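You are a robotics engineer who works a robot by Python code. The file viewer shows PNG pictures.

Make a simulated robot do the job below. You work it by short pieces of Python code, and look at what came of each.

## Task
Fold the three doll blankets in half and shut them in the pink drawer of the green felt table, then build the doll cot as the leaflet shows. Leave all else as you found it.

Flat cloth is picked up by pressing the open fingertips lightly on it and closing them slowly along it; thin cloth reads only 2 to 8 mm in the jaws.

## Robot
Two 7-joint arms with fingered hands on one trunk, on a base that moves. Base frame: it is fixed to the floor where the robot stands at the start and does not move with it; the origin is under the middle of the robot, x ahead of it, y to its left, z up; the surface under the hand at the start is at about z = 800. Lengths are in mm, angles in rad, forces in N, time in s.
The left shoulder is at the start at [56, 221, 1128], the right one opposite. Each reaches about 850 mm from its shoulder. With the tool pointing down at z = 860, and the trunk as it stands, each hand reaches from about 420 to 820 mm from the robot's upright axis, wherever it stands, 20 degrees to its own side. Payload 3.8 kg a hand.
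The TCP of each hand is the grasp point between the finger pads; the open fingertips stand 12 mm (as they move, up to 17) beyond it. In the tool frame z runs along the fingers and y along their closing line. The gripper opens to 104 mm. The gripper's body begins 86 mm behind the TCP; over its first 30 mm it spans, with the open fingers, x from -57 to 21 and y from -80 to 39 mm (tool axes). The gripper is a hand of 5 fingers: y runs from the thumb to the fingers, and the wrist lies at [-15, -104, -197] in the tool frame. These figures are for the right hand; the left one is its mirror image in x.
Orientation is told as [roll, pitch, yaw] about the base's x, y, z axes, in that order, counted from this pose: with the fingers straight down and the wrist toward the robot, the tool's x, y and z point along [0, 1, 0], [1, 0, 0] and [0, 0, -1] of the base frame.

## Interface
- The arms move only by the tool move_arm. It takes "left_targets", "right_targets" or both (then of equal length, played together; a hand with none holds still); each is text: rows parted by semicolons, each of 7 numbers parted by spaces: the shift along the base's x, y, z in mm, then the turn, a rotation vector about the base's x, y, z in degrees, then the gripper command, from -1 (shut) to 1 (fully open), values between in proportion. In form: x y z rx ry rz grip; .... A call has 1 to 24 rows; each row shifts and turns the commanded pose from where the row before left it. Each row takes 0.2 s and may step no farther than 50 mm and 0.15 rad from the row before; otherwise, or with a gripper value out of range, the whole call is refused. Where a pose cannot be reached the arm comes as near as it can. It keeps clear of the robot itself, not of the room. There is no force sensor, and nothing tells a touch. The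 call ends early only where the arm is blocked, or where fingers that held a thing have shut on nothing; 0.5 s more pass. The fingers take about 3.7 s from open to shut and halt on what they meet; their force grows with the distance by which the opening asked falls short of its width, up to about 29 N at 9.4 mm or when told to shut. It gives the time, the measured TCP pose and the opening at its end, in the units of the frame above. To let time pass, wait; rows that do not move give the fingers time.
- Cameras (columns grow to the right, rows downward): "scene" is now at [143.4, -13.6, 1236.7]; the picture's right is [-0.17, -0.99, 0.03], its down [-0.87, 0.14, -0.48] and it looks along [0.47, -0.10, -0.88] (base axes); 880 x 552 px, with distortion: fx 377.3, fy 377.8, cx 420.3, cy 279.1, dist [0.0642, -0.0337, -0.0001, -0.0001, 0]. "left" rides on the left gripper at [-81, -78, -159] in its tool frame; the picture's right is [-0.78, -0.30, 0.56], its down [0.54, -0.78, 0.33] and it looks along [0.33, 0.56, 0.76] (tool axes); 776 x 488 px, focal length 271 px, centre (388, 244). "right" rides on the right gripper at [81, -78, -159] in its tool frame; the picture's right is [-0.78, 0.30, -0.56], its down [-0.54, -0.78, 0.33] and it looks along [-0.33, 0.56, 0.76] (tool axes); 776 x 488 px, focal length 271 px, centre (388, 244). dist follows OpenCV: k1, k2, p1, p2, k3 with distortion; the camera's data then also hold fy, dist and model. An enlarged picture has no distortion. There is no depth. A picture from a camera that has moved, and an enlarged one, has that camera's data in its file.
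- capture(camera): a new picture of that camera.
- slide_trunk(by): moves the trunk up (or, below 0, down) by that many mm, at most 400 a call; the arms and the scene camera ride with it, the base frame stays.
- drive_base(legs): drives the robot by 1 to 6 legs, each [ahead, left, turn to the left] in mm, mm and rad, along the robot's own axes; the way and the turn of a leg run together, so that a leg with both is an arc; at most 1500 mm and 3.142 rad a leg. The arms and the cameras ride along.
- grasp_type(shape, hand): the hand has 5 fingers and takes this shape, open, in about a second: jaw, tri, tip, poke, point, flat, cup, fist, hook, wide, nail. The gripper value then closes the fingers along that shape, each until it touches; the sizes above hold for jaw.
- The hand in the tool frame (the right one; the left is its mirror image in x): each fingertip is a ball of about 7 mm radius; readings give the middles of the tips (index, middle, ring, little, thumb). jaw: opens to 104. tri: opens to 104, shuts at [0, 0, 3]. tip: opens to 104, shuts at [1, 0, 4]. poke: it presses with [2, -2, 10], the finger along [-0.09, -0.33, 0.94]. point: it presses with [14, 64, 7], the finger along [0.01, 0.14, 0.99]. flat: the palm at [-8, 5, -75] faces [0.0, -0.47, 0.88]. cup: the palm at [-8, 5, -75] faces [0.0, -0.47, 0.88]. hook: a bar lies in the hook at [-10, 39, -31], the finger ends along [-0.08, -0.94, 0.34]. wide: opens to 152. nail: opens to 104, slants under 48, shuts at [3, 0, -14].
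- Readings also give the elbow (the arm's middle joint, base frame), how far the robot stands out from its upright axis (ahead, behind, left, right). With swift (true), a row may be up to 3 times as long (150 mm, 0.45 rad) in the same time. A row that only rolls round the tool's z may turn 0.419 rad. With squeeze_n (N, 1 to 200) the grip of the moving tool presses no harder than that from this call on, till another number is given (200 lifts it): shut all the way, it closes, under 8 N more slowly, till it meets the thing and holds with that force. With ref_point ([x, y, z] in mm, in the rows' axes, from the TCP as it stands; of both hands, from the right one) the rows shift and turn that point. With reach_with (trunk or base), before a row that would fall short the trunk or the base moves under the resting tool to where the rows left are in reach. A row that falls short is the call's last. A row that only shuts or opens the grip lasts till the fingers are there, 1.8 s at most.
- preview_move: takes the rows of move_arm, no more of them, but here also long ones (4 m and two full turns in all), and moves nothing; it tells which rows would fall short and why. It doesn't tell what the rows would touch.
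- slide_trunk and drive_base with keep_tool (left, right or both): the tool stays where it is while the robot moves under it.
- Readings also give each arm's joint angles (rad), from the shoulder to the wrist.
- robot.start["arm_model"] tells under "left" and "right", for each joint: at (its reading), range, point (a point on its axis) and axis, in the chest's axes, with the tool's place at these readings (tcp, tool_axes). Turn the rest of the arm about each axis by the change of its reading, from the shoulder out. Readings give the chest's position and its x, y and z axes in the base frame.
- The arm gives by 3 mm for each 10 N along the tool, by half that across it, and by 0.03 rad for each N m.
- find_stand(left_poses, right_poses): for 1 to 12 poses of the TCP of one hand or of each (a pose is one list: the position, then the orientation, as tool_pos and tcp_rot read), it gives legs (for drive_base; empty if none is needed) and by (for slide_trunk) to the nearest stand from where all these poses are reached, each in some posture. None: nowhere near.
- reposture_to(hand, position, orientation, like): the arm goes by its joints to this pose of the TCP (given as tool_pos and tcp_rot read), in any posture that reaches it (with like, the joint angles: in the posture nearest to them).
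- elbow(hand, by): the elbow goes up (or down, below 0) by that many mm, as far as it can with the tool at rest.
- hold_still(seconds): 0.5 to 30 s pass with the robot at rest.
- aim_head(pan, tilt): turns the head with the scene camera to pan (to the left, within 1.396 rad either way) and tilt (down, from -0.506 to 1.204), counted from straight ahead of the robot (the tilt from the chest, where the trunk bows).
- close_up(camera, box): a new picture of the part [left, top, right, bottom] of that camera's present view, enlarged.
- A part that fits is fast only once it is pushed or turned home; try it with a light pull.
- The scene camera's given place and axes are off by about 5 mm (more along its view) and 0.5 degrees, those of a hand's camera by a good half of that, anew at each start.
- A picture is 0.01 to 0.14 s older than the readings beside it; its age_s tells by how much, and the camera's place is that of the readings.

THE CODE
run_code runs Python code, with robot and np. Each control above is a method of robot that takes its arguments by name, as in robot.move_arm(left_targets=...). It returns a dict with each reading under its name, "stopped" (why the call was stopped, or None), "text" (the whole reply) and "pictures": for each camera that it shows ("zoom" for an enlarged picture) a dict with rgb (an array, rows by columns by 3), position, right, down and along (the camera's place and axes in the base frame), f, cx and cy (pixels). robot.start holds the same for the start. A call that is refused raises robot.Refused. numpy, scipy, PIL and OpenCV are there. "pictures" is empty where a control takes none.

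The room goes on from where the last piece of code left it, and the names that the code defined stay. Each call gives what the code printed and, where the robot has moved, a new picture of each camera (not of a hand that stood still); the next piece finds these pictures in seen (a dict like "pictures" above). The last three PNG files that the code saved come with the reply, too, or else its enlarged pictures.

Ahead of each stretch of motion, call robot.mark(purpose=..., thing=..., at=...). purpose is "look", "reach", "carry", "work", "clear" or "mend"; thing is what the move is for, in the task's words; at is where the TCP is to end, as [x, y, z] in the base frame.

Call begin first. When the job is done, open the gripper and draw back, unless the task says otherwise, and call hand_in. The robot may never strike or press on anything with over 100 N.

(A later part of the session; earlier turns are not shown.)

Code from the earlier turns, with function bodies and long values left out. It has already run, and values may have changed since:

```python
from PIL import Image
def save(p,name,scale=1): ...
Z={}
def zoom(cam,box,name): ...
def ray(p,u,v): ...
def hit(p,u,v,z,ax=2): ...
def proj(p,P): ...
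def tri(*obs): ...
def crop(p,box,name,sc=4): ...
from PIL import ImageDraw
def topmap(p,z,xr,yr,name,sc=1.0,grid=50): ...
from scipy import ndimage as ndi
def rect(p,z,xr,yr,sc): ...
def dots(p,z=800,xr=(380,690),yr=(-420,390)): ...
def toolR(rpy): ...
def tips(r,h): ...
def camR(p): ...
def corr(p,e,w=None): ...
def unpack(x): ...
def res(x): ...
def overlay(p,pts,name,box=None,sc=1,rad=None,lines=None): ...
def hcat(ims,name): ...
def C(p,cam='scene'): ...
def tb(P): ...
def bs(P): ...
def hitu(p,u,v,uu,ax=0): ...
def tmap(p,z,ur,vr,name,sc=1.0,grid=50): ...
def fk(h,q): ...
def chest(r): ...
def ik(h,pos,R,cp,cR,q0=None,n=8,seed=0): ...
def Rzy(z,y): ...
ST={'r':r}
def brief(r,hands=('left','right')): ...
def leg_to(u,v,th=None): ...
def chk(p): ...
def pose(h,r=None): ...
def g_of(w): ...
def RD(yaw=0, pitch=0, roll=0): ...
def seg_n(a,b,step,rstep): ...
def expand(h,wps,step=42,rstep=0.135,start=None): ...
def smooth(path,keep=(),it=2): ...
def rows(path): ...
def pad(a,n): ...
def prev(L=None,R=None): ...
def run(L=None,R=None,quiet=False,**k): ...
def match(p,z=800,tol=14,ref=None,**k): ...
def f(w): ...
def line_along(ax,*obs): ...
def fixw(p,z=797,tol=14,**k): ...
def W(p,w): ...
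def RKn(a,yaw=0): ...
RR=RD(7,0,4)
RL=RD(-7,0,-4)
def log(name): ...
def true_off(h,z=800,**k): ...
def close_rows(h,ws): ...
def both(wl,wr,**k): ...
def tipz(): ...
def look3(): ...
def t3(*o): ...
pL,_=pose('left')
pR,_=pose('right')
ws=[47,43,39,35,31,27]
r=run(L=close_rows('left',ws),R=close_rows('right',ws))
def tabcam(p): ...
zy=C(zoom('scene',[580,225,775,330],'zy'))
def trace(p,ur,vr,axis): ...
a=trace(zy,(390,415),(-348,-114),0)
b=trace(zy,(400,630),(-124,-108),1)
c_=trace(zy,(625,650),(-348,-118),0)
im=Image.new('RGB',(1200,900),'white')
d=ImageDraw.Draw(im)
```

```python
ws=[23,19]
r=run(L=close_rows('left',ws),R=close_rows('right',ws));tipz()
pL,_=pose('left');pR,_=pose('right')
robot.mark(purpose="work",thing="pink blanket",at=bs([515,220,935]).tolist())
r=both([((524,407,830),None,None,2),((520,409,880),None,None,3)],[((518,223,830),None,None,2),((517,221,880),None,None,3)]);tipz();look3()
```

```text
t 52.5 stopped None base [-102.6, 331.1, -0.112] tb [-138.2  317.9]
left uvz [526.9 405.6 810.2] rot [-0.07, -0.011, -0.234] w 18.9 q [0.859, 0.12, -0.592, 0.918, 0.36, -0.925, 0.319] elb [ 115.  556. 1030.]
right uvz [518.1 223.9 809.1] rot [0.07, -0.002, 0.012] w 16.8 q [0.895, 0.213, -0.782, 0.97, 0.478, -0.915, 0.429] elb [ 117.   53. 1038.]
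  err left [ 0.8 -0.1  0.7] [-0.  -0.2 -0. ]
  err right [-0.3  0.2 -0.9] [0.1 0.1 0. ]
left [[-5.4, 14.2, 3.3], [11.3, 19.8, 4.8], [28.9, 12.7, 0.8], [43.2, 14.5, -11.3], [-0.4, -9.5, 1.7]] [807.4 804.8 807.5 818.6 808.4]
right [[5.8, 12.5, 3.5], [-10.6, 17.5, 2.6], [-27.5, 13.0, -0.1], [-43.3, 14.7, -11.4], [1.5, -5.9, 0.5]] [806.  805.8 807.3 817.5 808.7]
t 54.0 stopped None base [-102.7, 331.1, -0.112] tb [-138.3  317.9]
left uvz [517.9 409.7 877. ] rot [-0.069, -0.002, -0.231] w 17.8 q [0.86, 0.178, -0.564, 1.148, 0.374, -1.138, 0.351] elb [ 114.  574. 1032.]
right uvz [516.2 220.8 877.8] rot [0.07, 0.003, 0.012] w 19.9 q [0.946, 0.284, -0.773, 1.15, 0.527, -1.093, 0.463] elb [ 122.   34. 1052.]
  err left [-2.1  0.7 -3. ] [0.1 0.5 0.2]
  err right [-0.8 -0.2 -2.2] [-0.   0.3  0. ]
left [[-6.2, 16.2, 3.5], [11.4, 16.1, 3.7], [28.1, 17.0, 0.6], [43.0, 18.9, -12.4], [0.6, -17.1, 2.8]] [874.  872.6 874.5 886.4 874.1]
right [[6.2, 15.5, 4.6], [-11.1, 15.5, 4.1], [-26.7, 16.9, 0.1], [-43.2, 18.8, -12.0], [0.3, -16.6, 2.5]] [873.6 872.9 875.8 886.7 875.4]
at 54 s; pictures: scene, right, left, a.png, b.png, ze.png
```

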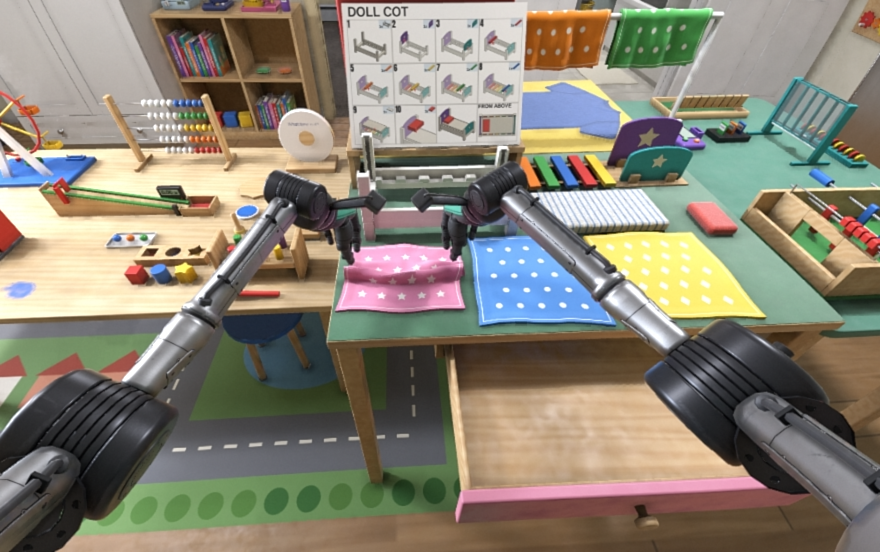

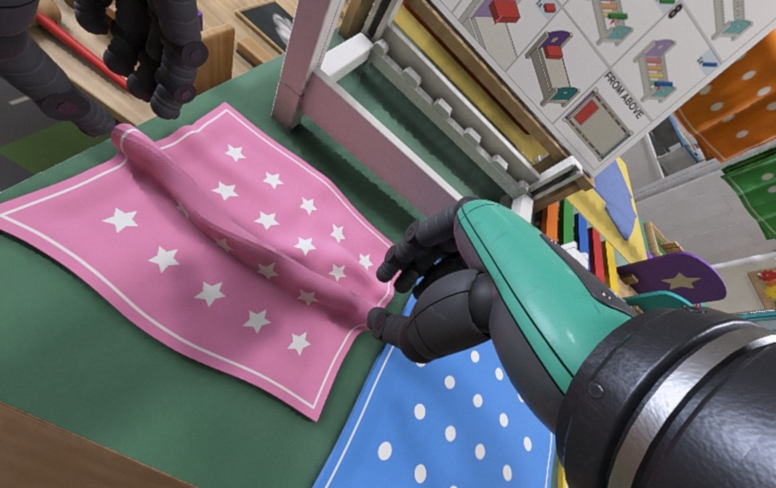

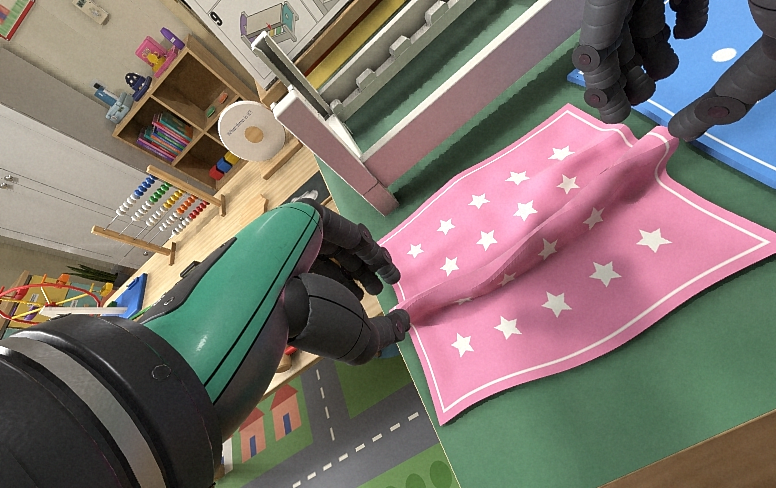

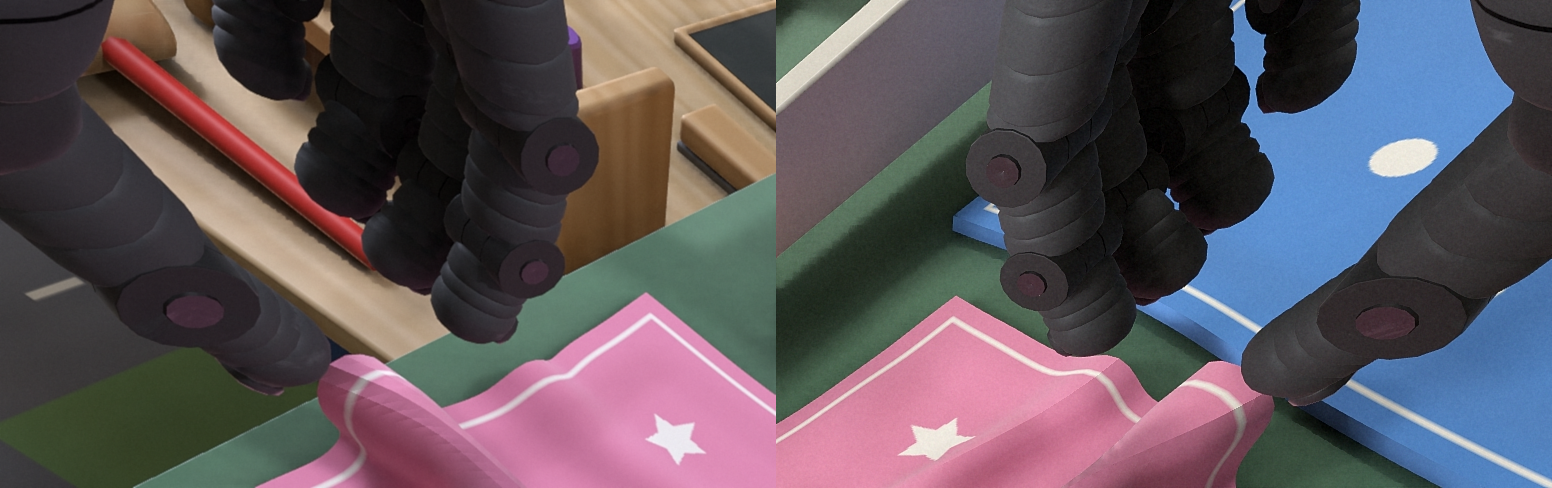

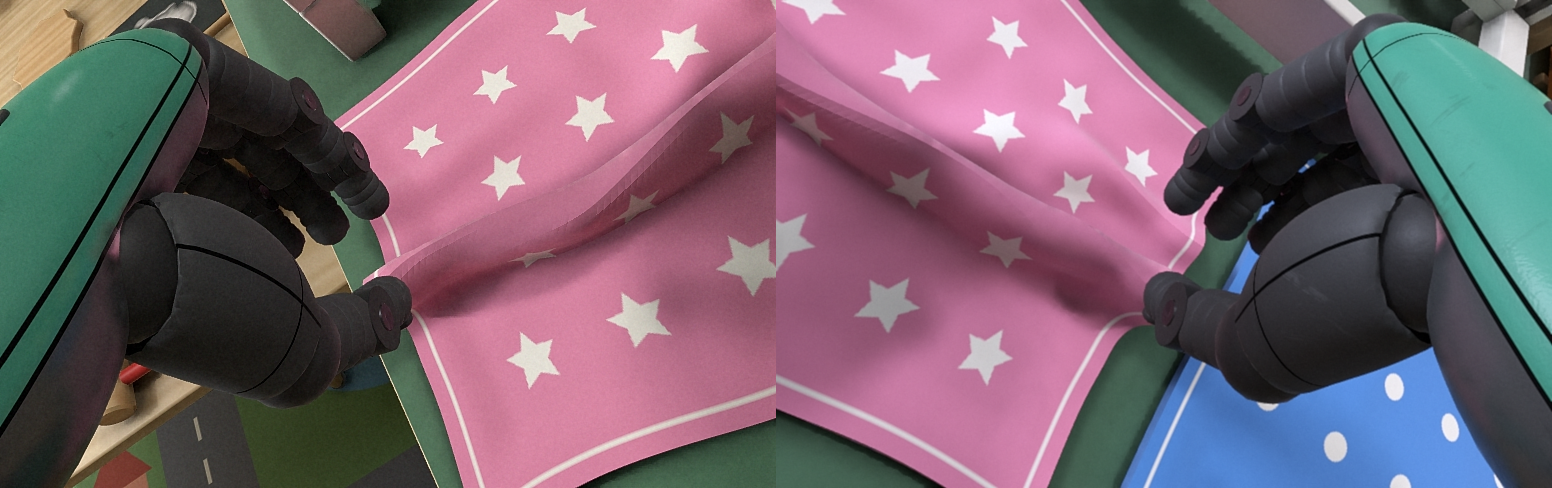

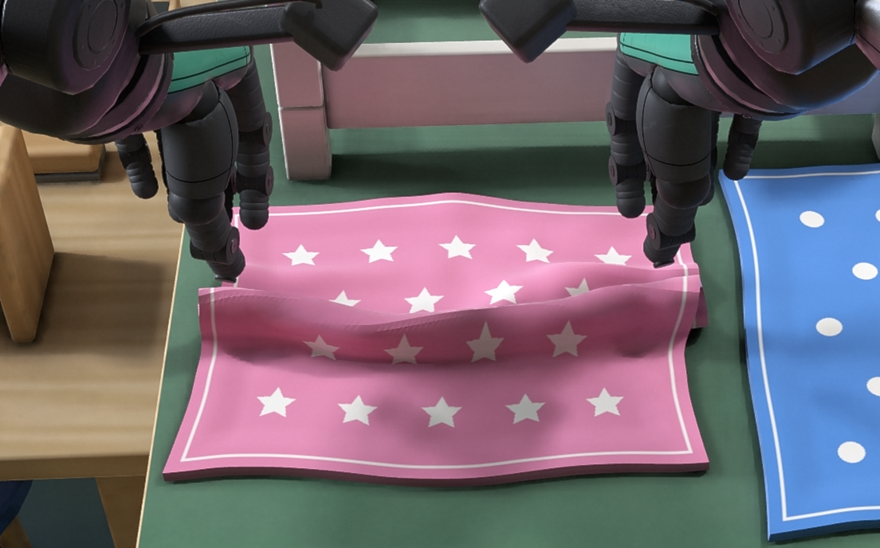

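```python
cs,cl,crr=C(seen['scene']),C(seen['left'],'left'),C(seen['right'],'right')
ze=C(Z['ze']);zaa=C(Z['za'],'right');zbb=C(Z['zb'],'left');zcc=C(Z['zc'],'left');zdd=C(Z['zd'],'right')
print('L line', [hitu(zaa,u,v,432,1).round() for u,v in [(290,486),(340,468),(360,445),(349,410),(362,380),(385,372),(465,427),(520,397),(556,378),(651,317)]])
print('L apex',t3((zaa,375,373),(ze,212,291)))
print('R line', [hitu(zbb,u-776,v,202,1).round() for u,v in [(1207,486),(1235,445),(1242,415),(1215,390),(1185,381),(1140,420),(1105,380),(1080,372),(953,318)]])
print('R apex',t3((zbb,1200-776,384),(ze,686,280)))
print('row1',t3((ze,276,402),(cl,461,344),(crr,120,219)),t3((ze,604,402),(cl,653,240),(crr,299,343)))
print('row2',t3((ze,321,347),(cl,464,300)),t3((ze,566,340),(cl,594,217),(crr,307,297)))
print('row4',t3((cl,449,265),(crr,224,190)),t3((cl,567,185),(crr,337,272)))
print('row5',t3((cl,416,251),(crr,235,153)),t3((cl,561,153),(crr,366,261)))
print('corners',tb(hit(ze,163,472,800)),tb(hit(ze,709,462,800)),tb(hit(zaa,645,293,800)),tb(hit(zbb,952-776,296,800)))
```

```text
L line [array([502., 432., 802.]), array([514., 432., 799.]), array([520., 432., 803.]), array([521., 432., 817.]), array([526., 432., 824.]), array([532., 432., 823.]), array([550., 432., 787.]), array([570., 432., 786.]), array([584., 432., 786.]), array([626., 432., 788.])]
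L apex (array([525.5, 425.4, 834.2]), array([0.1, 0.1]))
R line [array([513., 202., 804.]), array([512., 202., 823.]), array([513., 202., 832.]), array([520., 202., 836.]), array([527., 202., 834.]), array([534., 202., 814.]), array([546., 202., 822.]), array([554., 202., 820.]), array([598., 202., 815.])]
R apex (array([526.9, 197.1, 829.1]), array([0.4, 0.4]))
row1 (array([481.7, 397. , 802.2]), array([1.1, 1.9, 1.5])) (array([473.8, 241.1, 801.2]), array([0.7, 0.9, 0.7]))
row2 (array([510.4, 374.9, 808.6]), array([0.2, 0.2])) (array([506.2, 257.4, 811.2]), array([1. , 1. , 1.2]))
row4 (array([546. , 368.5, 803.6]), array([1.4, 1.4])) (array([546.4, 246. , 798.7]), array([0.4, 0.4]))
row5 (array([583.5, 388.7, 800.8]), array([0.3, 0.3])) (array([577.2, 225.9, 796.8]), array([0.2, 0.2]))
corners [442.487 445.352 800.   ] [435.939 195.547 800.   ] [623.93  432.894 800.   ] [616.314 186.375 800.   ]
at 54 s; pictures: none, as the robot has not moved
```

```python
robot.mark(purpose="mend",thing="pink blanket",at=bs([521,224,810]).tolist())
r=both([((524,406,860),None,g_of(40),2),((525.5,406,822),None,None,3),((525.5,406,809),None,None,2)],[((520,224,860),None,g_of(42),2),((520,224,822),None,None,3),((520,224,809),None,None,2)]);tipz()
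robot.mark(purpose="work",thing="pink blanket",at=r['right_tool_pos'])
ws=[34,28,22]
r=run(L=close_rows('left',ws),R=close_rows('right',ws));tipz()
pL,_=pose('left');pR,_=pose('right')
r=both([(pL+[0,0,5],None,None,1),(None,None,-1,1),(None,None,-1,1)],[(pR+[0,0,5],None,None,1),(None,None,-1,1),(None,None,-1,1)],squeeze_n=7);tipz();look3()
```

```text
t 56.0 stopped None base [-102.7, 331.1, -0.112] tb [-138.3  317.9]
left uvz [525.5 405.5 810.8] rot [-0.07, -0.005, -0.232] w 38.8 q [0.855, 0.113, -0.579, 0.918, 0.351, -0.935, 0.314] elb [ 114.  555. 1030.]
right uvz [520.1 224.3 810.6] rot [0.07, 0.002, 0.012] w 40.9 q [0.911, 0.209, -0.792, 0.949, 0.492, -0.911, 0.428] elb [ 120.   55. 1041.]
  err left [ 0.  -0.5  1.8] [-0.1 -0.2 -0.1]
  err right [0.1 0.3 1.6] [ 0.  -0.1 -0. ]
left [[-6.3, 26.7, 4.4], [11.4, 26.8, 4.6], [28.2, 28.0, 0.1], [42.8, 28.6, -12.4], [0.7, -28.6, 3.4]] [807.  805.5 808.9 820.3 807.2]
right [[6.0, 27.8, 3.6], [-11.5, 28.4, 4.2], [-27.2, 29.1, 0.2], [-42.8, 30.4, -11.8], [0.2, -29.5, 2.7]] [807.4 805.5 808.4 819.3 808. ]
t 57.2 stopped None base [-102.7, 331.1, -0.112] tb [-138.3  317.9]
left uvz [525.1 405.3 809.6] rot [-0.07, -0.002, -0.232] w 18.5 q [0.855, 0.115, -0.581, 0.92, 0.353, -0.935, 0.314] elb [ 114.  555. 1030.]
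right uvz [520.3 223.8 809.7] rot [0.07, 0.003, 0.012] w 16.4 q [0.911, 0.209, -0.792, 0.949, 0.492, -0.911, 0.428] elb [ 119.   54. 1041.]
  err left [-0.4 -0.1 -1.2] [ 0.   0.2 -0. ]
  err right [ 0.2 -0.5 -0.9] [-0.   0.1  0. ]
left [[-5.8, 13.3, 2.8], [11.2, 14.9, 2.2], [27.7, 12.7, 0.3], [43.3, 14.9, -12.6], [-2.0, -5.4, -1.1]] [807.2 806.7 807.4 819.2 810.8]
right [[6.7, 14.7, 4.4], [-11.4, 14.6, 3.2], [-26.6, 12.5, 1.0], [-41.9, 15.0, -12.3], [1.4, -4.9, -0.3]] [805.7 805.7 806.8 819.  810.1]
t 58.6 stopped None base [-102.7, 331.1, -0.112] tb [-138.3  317.9]
left uvz [525.5 406.1 814.2] rot [-0.07, 0.0, -0.232] w 11.9 q [0.857, 0.119, -0.578, 0.932, 0.353, -0.951, 0.316] elb [ 115.  556. 1030.]
right uvz [520.  224.7 814.3] rot [0.07, 0.003, 0.012] w 11.9 q [0.913, 0.215, -0.791, 0.967, 0.492, -0.927, 0.433] elb [ 119.   53. 1041.]
  err left [ 0.3  0.7 -0.4] [0.  0.1 0. ]
  err right [-0.3  0.9 -0.4] [0. 0. 0.]
left [[-5.8, 10.3, 3.0], [10.9, 12.0, 3.2], [28.2, 7.2, 0.0], [42.8, 10.6, -12.1], [-0.3, -7.2, 1.2]] [811.6 810.2 812.2 823.3 813. ]
right [[5.6, 10.0, 3.2], [-11.5, 10.8, 3.2], [-27.0, 7.3, 1.1], [-42.9, 10.2, -12.4], [-0.1, -8.6, 1.5]] [811.5 810.3 811.3 823.6 812.8]
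at 59 s; pictures: scene, right, left, a.png, b.png, ze.png
```

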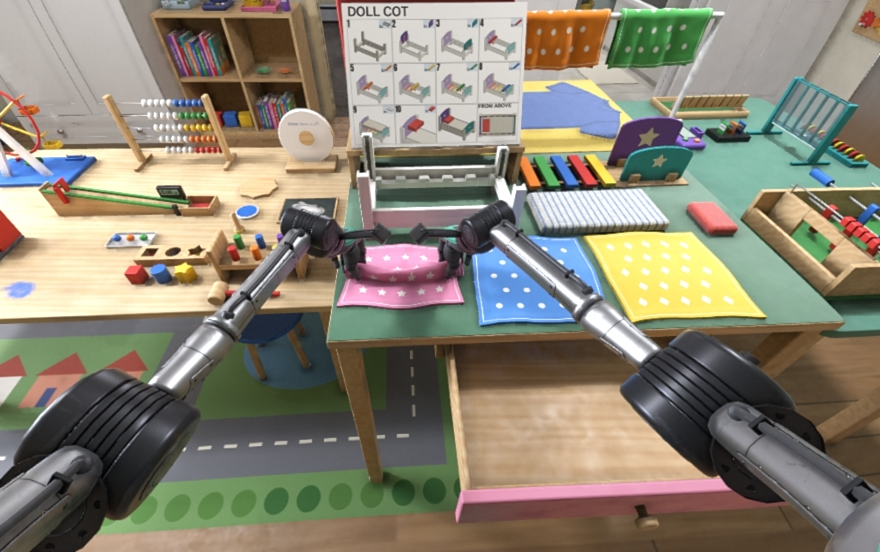

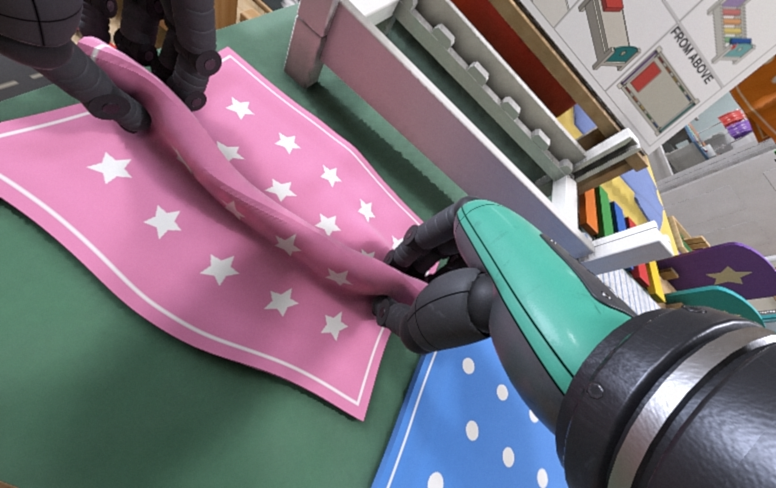

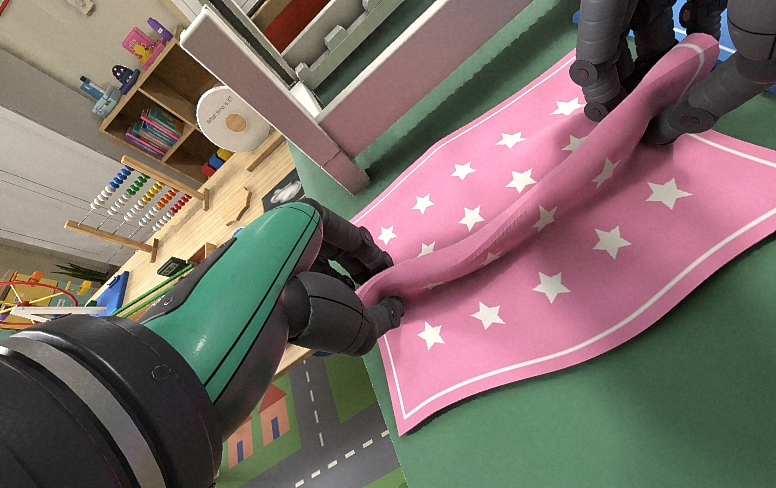

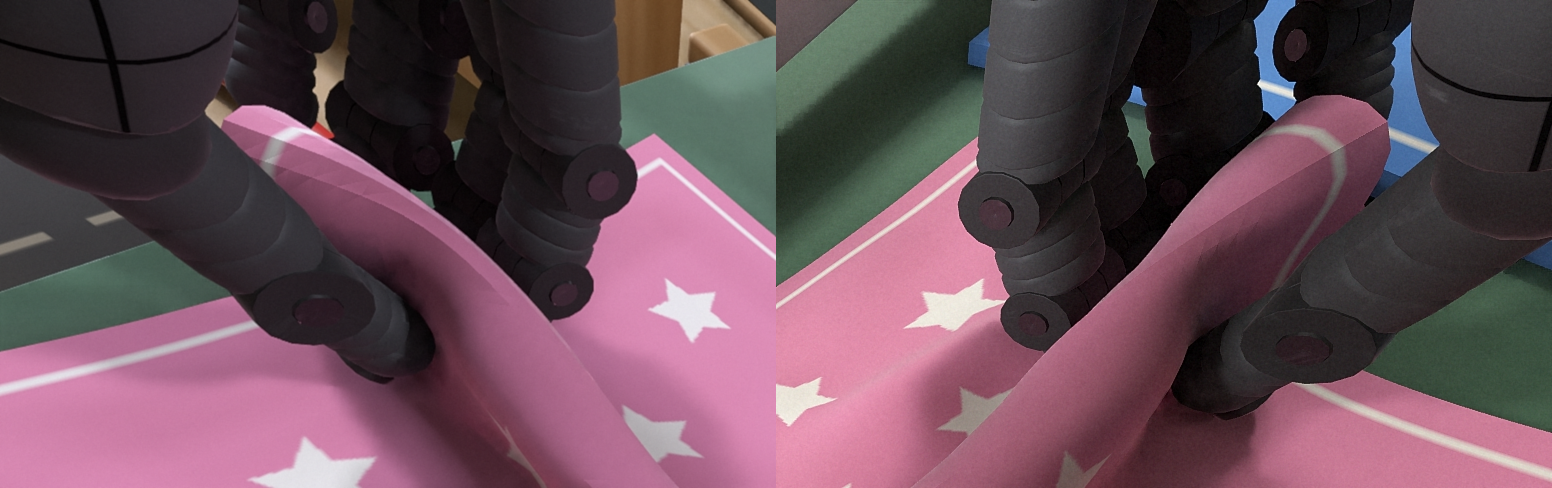

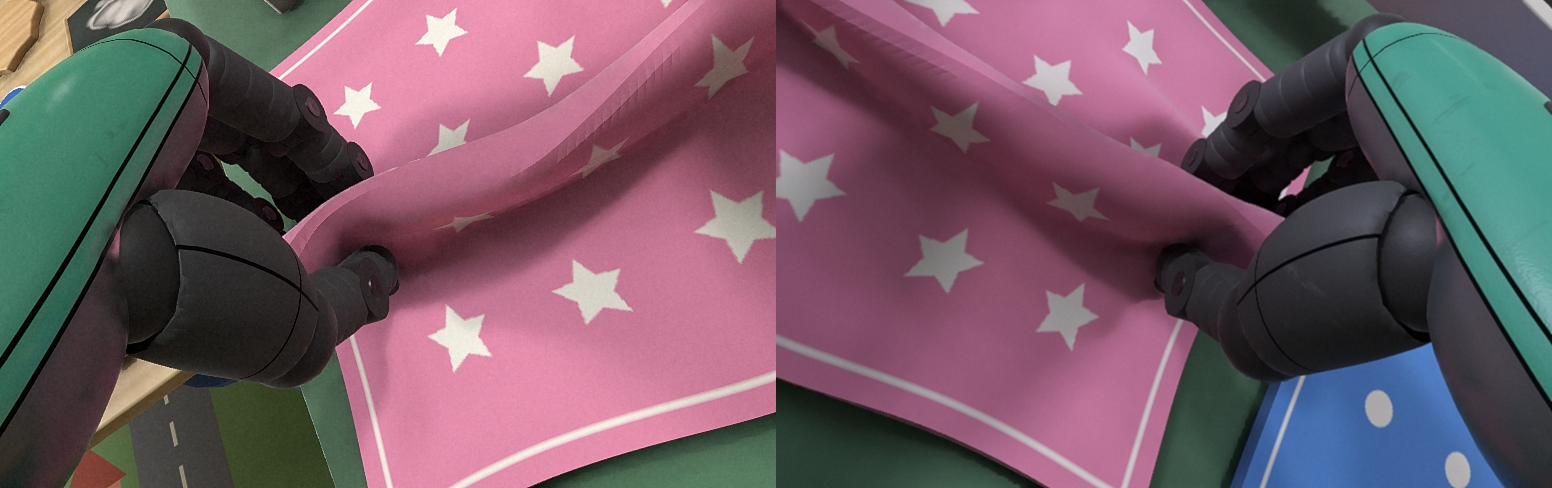

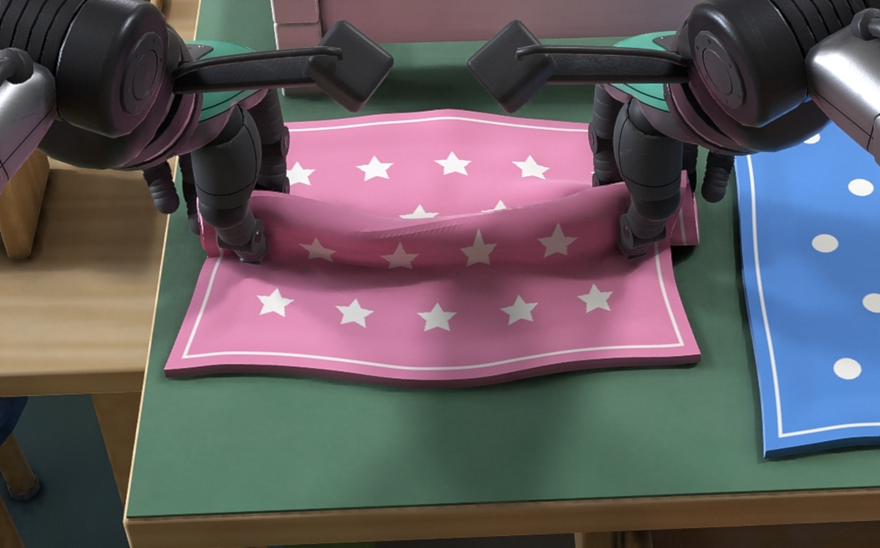

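```python
robot.mark(purpose="work",thing="pink blanket",at=bs([516,222,925]).tolist())
r=both([((524,406,835),None,None,2),((518,409,925),None,None,5)],[((520,224,835),None,None,2),((517,221,925),None,None,5)]);tipz();look3()
```

```text
t 60.6 stopped None base [-102.7, 331.1, -0.112] tb [-138.3  317.9]
left uvz [518.1 408.5 925.3] rot [-0.07, -0.002, -0.231] w 6.3 q [0.937, 0.229, -0.618, 1.218, 0.447, -1.232, 0.401] elb [ 126.  586. 1051.]
right uvz [516.8 221.  924.5] rot [0.07, 0.003, 0.012] w 11.9 q [0.986, 0.288, -0.731, 1.215, 0.538, -1.201, 0.456] elb [ 129.   31. 1063.]
  err left [ 0.1 -0.5  0.3] [-0.  -0.1  0.1]
  err right [-0.2  0.  -0.5] [0. 0. 0.]
left [[-5.6, 10.0, 4.1], [10.8, 9.9, 4.5], [28.2, 5.6, -0.6], [41.9, 7.0, -12.3], [-0.1, -7.1, 2.2]] [921.6 920.1 923.9 934.7 923.1]
right [[5.6, 10.0, 3.2], [-11.5, 10.8, 3.2], [-27.0, 7.3, 1.1], [-42.9, 10.2, -12.4], [-0.1, -8.6, 1.5]] [921.7 920.5 921.5 933.8 923. ]
at 62 s; pictures: scene, right, left, a.png, b.png, ze.png
```

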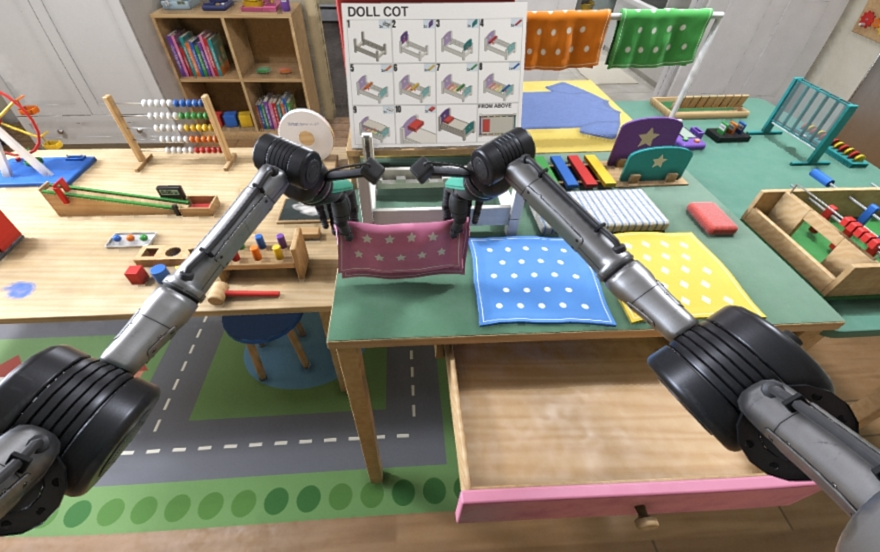

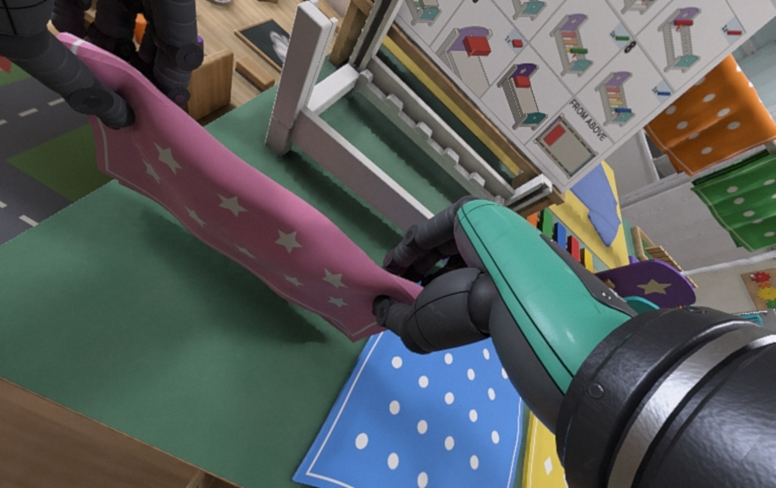

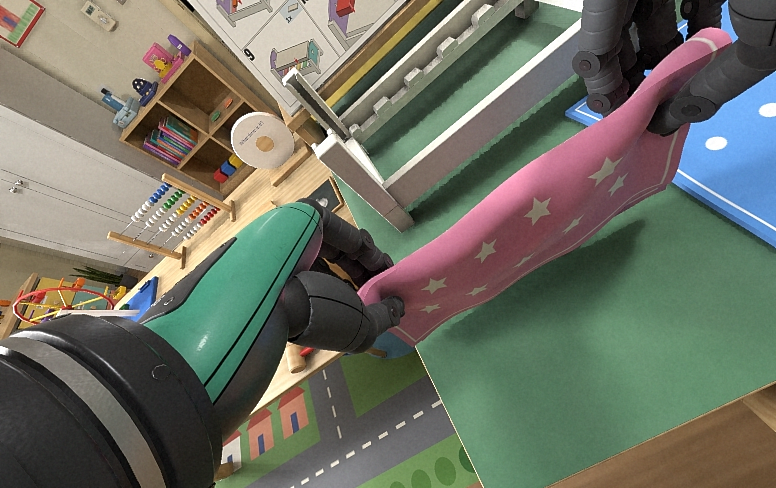

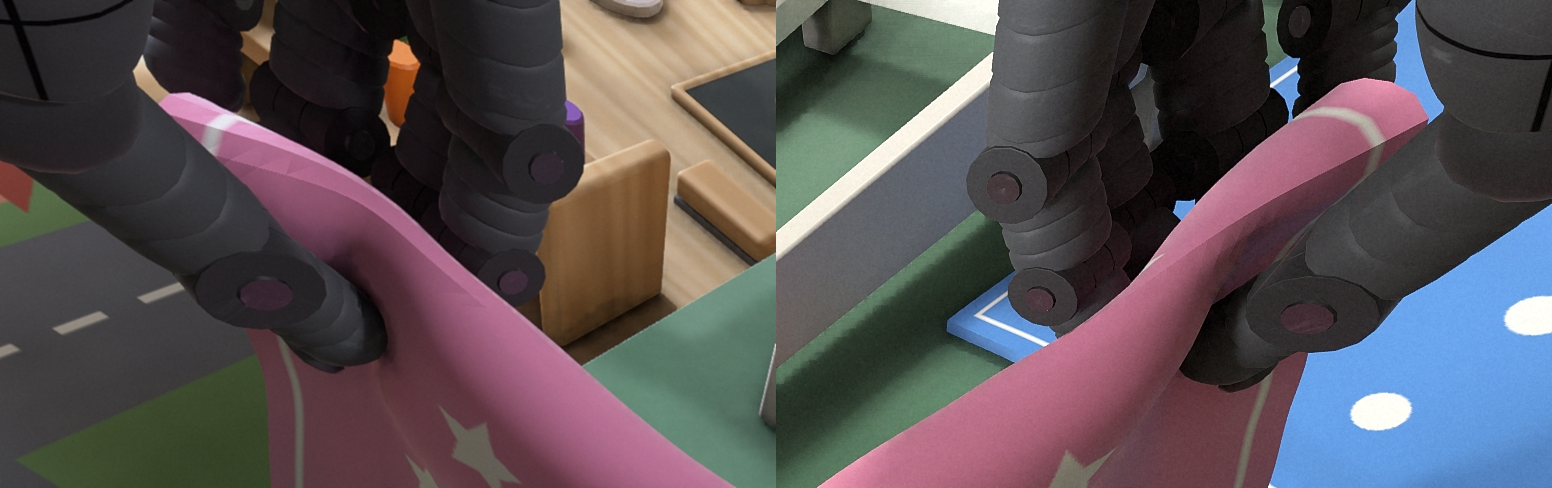

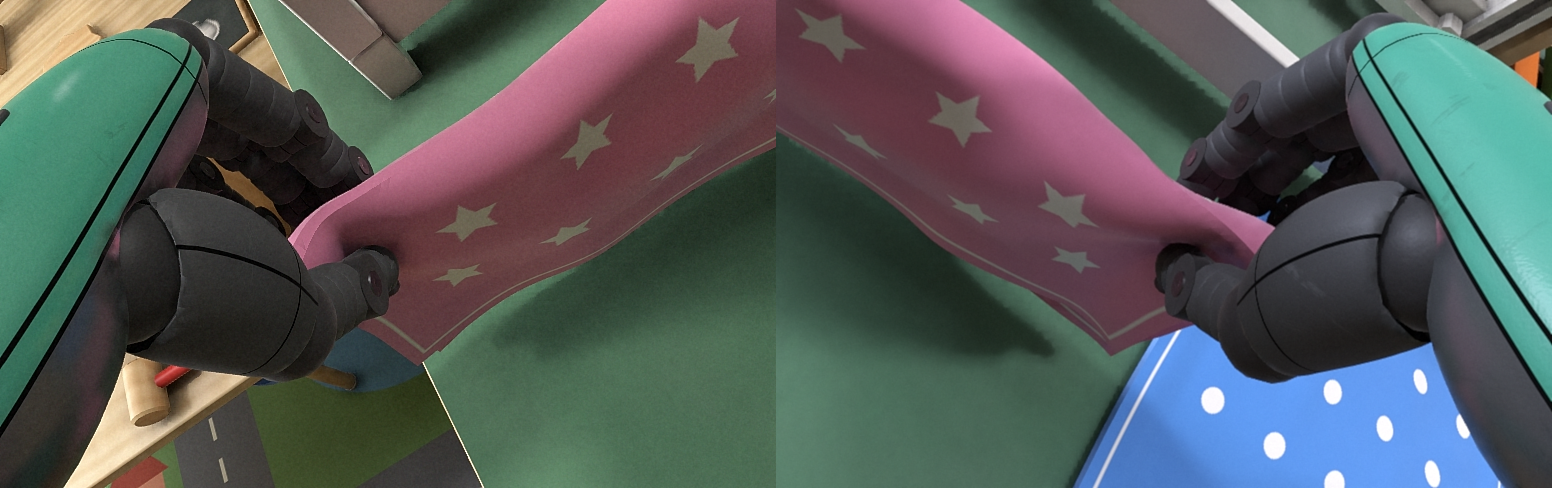

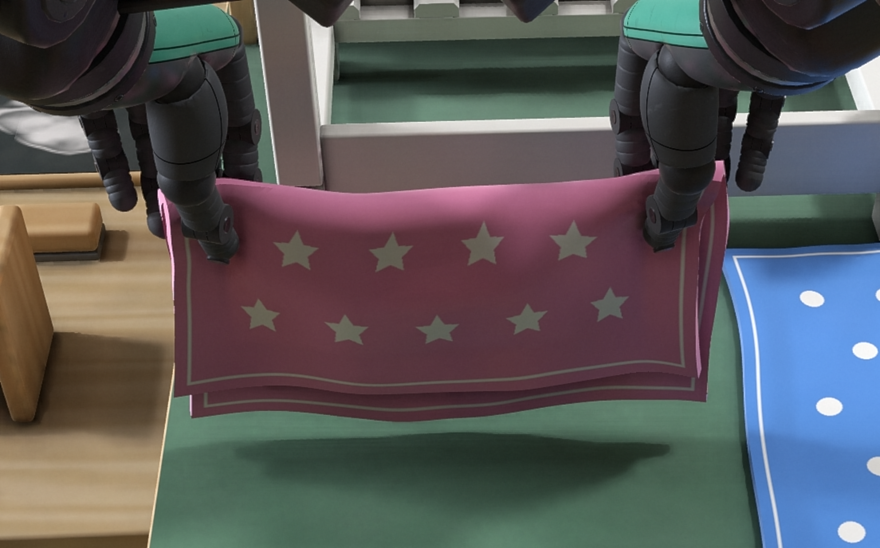

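```python
cs,cl,crr=C(seen['scene']),C(seen['left'],'left'),C(seen['right'],'right')
ze=C(Z['ze']);zcc=C(Z['zc'],'left');zdd=C(Z['zd'],'right')
print('near half corners',t3((ze,174,396),(zcc,423,357),(crr,99,171)),t3((ze,698,377),(zdd,1111-776,354),(cl,667,189)))
print('far half corners',t3((ze,191,417),(zcc,441,350)),hitu(ze,707,401,526),hitu(ze,191,417,528))
robot.mark(purpose="carry",thing="pink blanket",at=bs([305,-38,701]).tolist())
r=robot.drive_base(legs=[leg_to(-140,41)]);brief(r)
```

```text
near half corners (array([506.6, 439.7, 836.4]), array([1.2, 2.7, 2.3])) (array([501.5, 197.3, 839.4]), array([3.1, 1. , 3.2]))
far half corners (array([513. , 436.5, 816. ]), array([0.1, 0.1])) [526.    184.117 801.678] [528.    440.004 801.083]
t 64.5 stopped None base [-140.5, 53.1, -0.112] tb [-145.5   37.4]
left uvz [516.5 128.2 924.9] rot [-0.07, -0.002, -0.229] w 6.3 q [0.937, 0.229, -0.618, 1.216, 0.447, -1.232, 0.4] elb [ 124.  307. 1051.]
right uvz [514.8 -59.1 924.2] rot [0.071, 0.003, 0.012] w 11.9 q [0.986, 0.288, -0.731, 1.216, 0.538, -1.203, 0.456] elb [ 127. -249. 1063.]
at 65 s; pictures: scene, right, left
```

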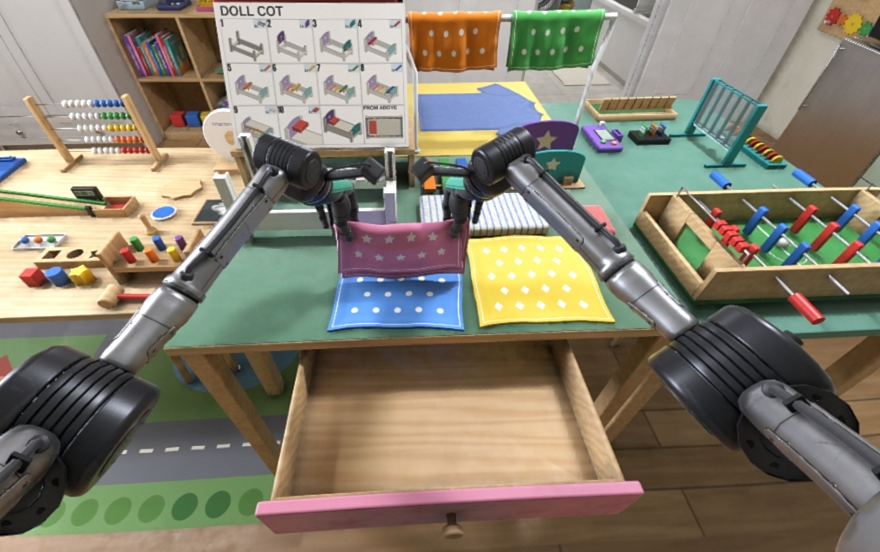

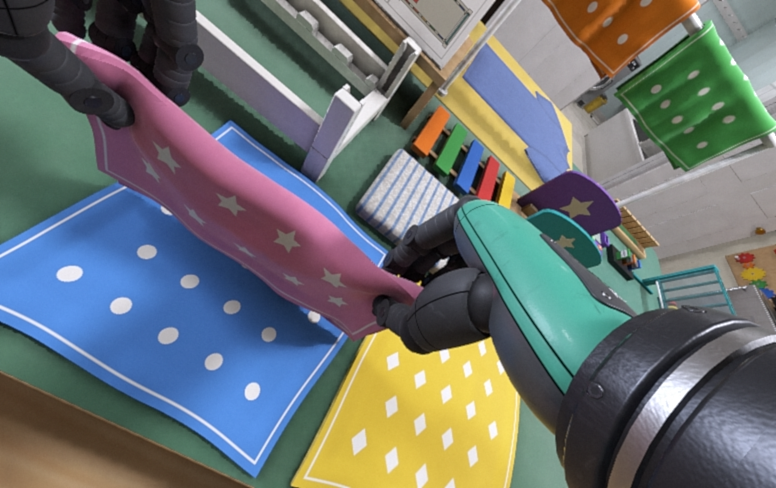

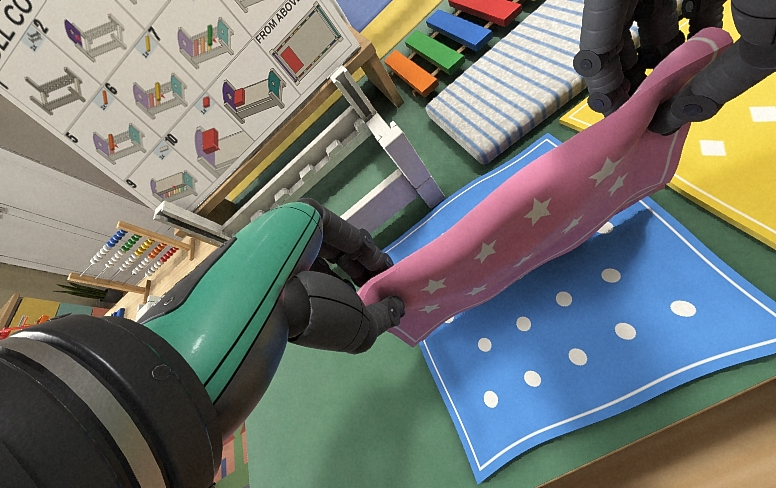

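```python
print(r['chest position'],r['chest axes'])
log('pink over blue')
cs=C(seen['scene']);w=fixw(cs,800,yr=(-420,130));cs=W(cs,w)
for h in('left','right'): true_off(h,yr=(-420,130))
print('floor corners',tb(hit(cs,296,486,678)),tb(hit(cs,585,470,678)),tb(hit(cs,318,352,678)),tb(hit(cs,546,345,678)))
print('wall tops',tb(hit(cs,278,497,751)),tb(hit(cs,611,481,751)),'front',tb(hit(cs,258,503,766)),tb(hit(cs,638,482,766)),tb(hit(cs,256,515,766)))
def two(wps,vc,half=93.5):
    """wps: (u,z,n) for the pair of hands"""
    return [((u,vc+half,z),None,None,n) for u,z,n in wps],[((u,vc-half,z),None,None,n) for u,z,n in wps]
wl,wr=two([(340,918,5),(235,860,3),(190,810,2),(188,785,1)],57)
pl=smooth(expand('left',wl),it=1);pr=smooth(expand('right',wr),it=1)
wl2,wr2=two([(215,778,2),(255,755,2),(290,720,2),(303,703,1)],57)
_=prev(L=pl+expand('left',wl2,start=pl[-1][:2])[1:],R=pr+expand('right',wr2,start=pr[-1][:2])[1:])
```

```text
[-146.5, 52.4, 1221.8] [[0.9912, -0.111, -0.0719], [0.1114, 0.9938, 0.0012], [0.0713, -0.0091, 0.9974]]
36 w [-0.8 -0.4  0.8] [-0.02  0.02  0.  ] rms 0.28
10 w [-0.1 -0.2  0.9] [-0.17  0.02  0.03] rms 0.44
left tcp true-told [-0.2 -0.7  0.7]
24 w [ 1.2 -1.5  1.4] [ 0.11 -0.1  -0.11] rms 0.52
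right tcp true-told [ 1.3 -1.4  1.4]
floor corners [175.192 218.467 678.   ] [ 175.459 -259.868  678.   ] [430.375 219.525 678.   ] [ 424.34  -268.242  678.   ]
wall tops [140.125 221.192 751.   ] [ 136.828 -261.041  751.   ] front [130.193 242.088 766.   ] [ 129.854 -291.523  766.   ] [116.016 241.131 766.   ]
every row is in reach
left fingertips at the last pose, as now bent (base frame): [[325.0, 109.0, 700.0], [329.0, 126.0, 699.0], [328.0, 144.0, 701.0], [334.0, 159.0, 712.0], [310.0, 119.0, 701.0]]
right fingertips at the last pose, as now bent (base frame): [[308.0, -62.0, 701.0], [308.0, -79.0, 700.0], [305.0, -95.0, 701.0], [307.0, -112.0, 713.0], [289.0, -69.0, 703.0]]
at 65 s; pictures: scene
```

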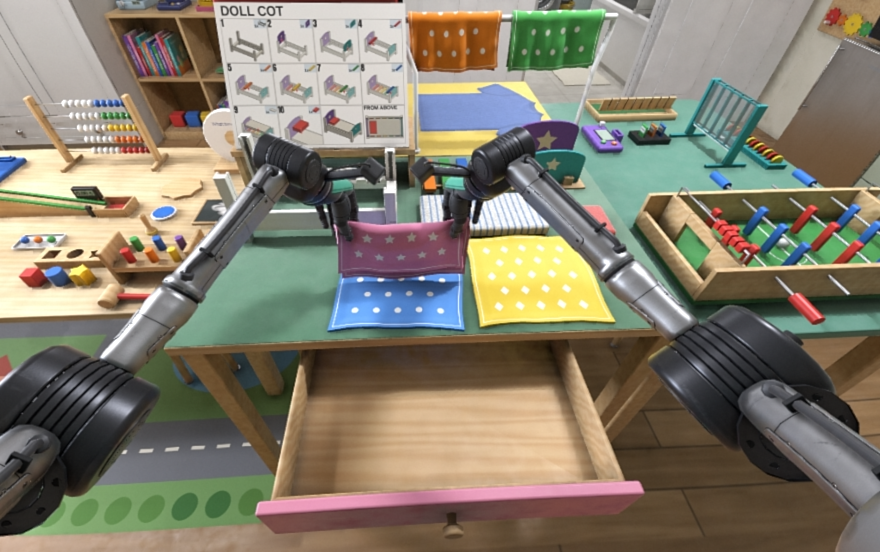

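```python
wl,wr=two([(340,918,5),(235,860,3),(192,810,2),(188,784,1),(215,776,2),(245,758,2)],52)
pl=smooth(expand('left',wl),it=1);pr=smooth(expand('right',wr),it=1)
r=run(L=pl,R=pr);tipz()
def look2(dz=40,du=-20,w=125):
    m=(np.array(ST['r']['left_tool_pos'])+ST['r']['right_tool_pos'])/2+bs([du,0,-dz]);k=proj(C(robot.capture(camera='scene')['pictures']['scene']),m)
    h=int(w*.625);y=int(np.clip(k[1],h,552-h));return C(zoom('scene',[int(k[0]-w),y-h,int(k[0]+w),y+h],'ze'))
ze=look2()
```

```text
t 68.4 stopped None base [-140.5, 53.5, -0.112] tb [-145.5   37.8]
left uvz [244.5 147.5 758.6] rot [-0.07, 0.002, -0.229] w 6.3 q [0.056, 0.635, -0.679, 2.046, 0.073, -1.072, 0.808] elb [-92. 416. 972.]
right uvz [244.9 -40.3 759.1] rot [0.073, 0.004, 0.012] w 11.9 q [0.248, 0.658, -0.911, 2.014, 0.058, -1.117, 0.986] elb [ -52. -344.  981.]
  err left [-0.5  2.   0.6] [ 0.   0.2 -0. ]
  err right [-0.1  1.2  1.1] [ 0.1  0.1 -0. ]
left [[-5.6, 10.0, 4.1], [10.9, 8.0, 4.7], [28.2, 5.6, -0.6], [41.9, 7.0, -12.3], [-0.1, -7.1, 2.2]] [754.9 753.1 757.2 767.9 756.4]
right [[5.6, 10.0, 3.2], [-11.5, 10.8, 3.2], [-27.0, 7.3, 1.1], [-42.9, 10.2, -12.4], [-0.1, -8.6, 1.5]] [756.3 755.  756.  768.3 757.6]
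at 68 s; pictures: scene, right, left, ze.png
```

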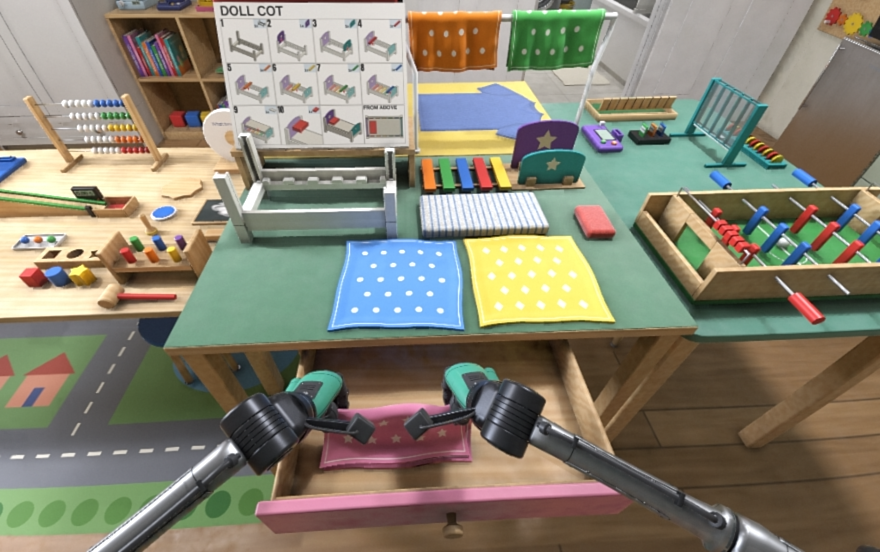

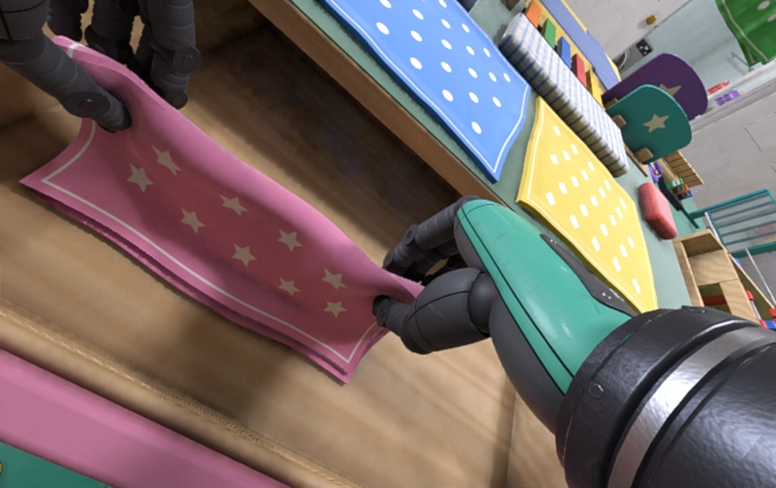

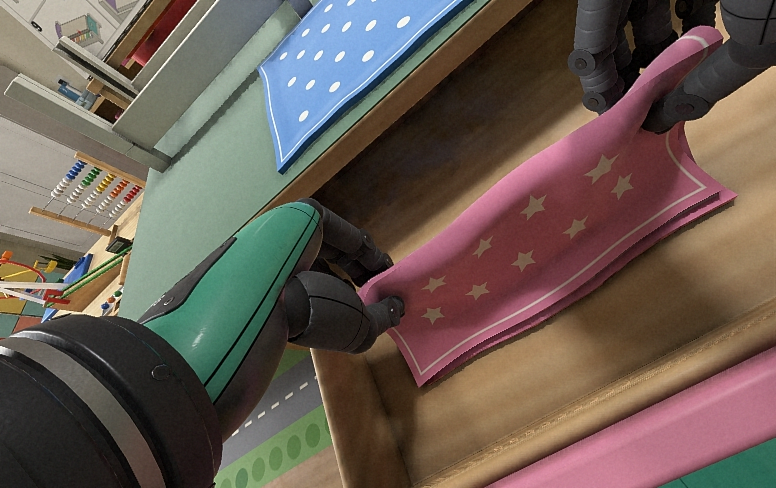

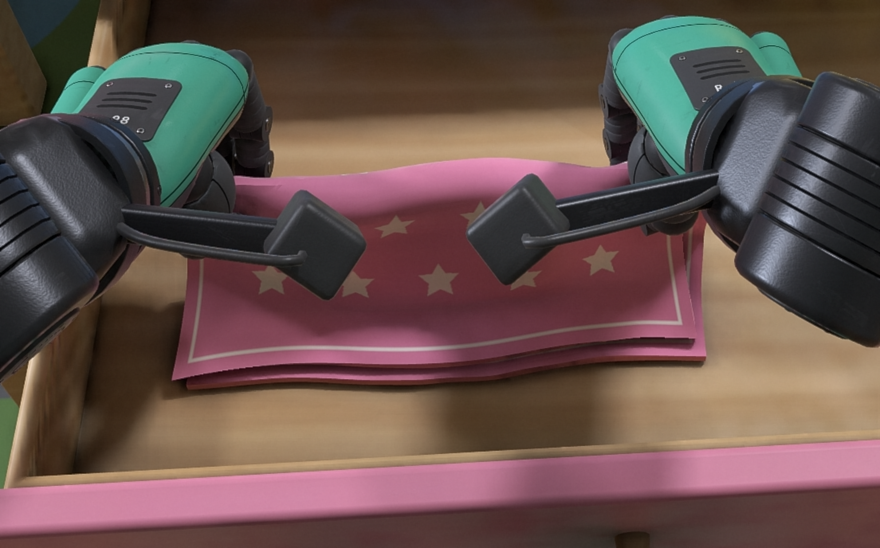

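```python
wl,wr=two([(275,738,2),(296,714,2),(303,703,1)],53)
r=both(wl,wr)
robot.mark(purpose="clear",thing="pink blanket",at=bs([295,-40,800]).tolist())
wl,wr=two([(302,740,2),(292,790,2)],53)
r=both([(None,None,g_of(38),1)]+wl,[(None,None,g_of(38),1)]+wr,squeeze_n=200);tipz();ze=look2(100,0)
```

```text
t 69.9 stopped None base [-140.4, 53.5, -0.112] tb [-145.4   37.8]
left uvz [302.5 145.5 702.9] rot [-0.07, 0.002, -0.23] w 6.3 q [0.208, 0.511, -0.728, 1.7, 0.108, -0.906, 0.745] elb [-53. 384. 961.]
right uvz [302.6 -40.6 702.5] rot [0.072, 0.005, 0.012] w 11.9 q [0.346, 0.524, -0.922, 1.667, 0.091, -0.93, 0.913] elb [ -24. -310.  970.]
  err left [-0.5 -1.  -0.1] [ 0.   0.  -0.1]
  err right [-0.4 -0.1 -0.5] [-0.1  0.   0. ]
t 72.1 stopped None base [-140.5, 53.5, -0.112] tb [-145.5   37.8]
left uvz [292.3 147.2 790.6] rot [-0.07, -0.002, -0.227] w 38.5 q [0.208, 0.595, -0.663, 1.99, 0.19, -1.145, 0.738] elb [-54. 407. 972.]
right uvz [291.6 -40.4 790.2] rot [0.072, 0.002, 0.01] w 37.8 q [0.375, 0.618, -0.876, 1.958, 0.183, -1.168, 0.906] elb [ -20. -334.  985.]
  err left [0.3 0.7 0.6] [-0.  -0.2  0.2]
  err right [-0.4  0.1  0.2] [ 0.  -0.2 -0.1]
left [[-6.0, 26.1, 3.5], [11.0, 26.0, 4.0], [27.8, 25.8, 1.0], [41.7, 29.2, -11.6], [0.0, -26.8, 3.3]] [787.6 785.9 787.7 799.3 787.3]
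right [[5.6, 25.5, 3.7], [-11.0, 26.5, 3.7], [-26.9, 27.2, 1.6], [-43.1, 28.5, -11.2], [-0.5, -27.4, 2.8]] [786.9 785.7 786.6 798.2 787.4]
at 72 s; pictures: scene, right, left, ze.png
```

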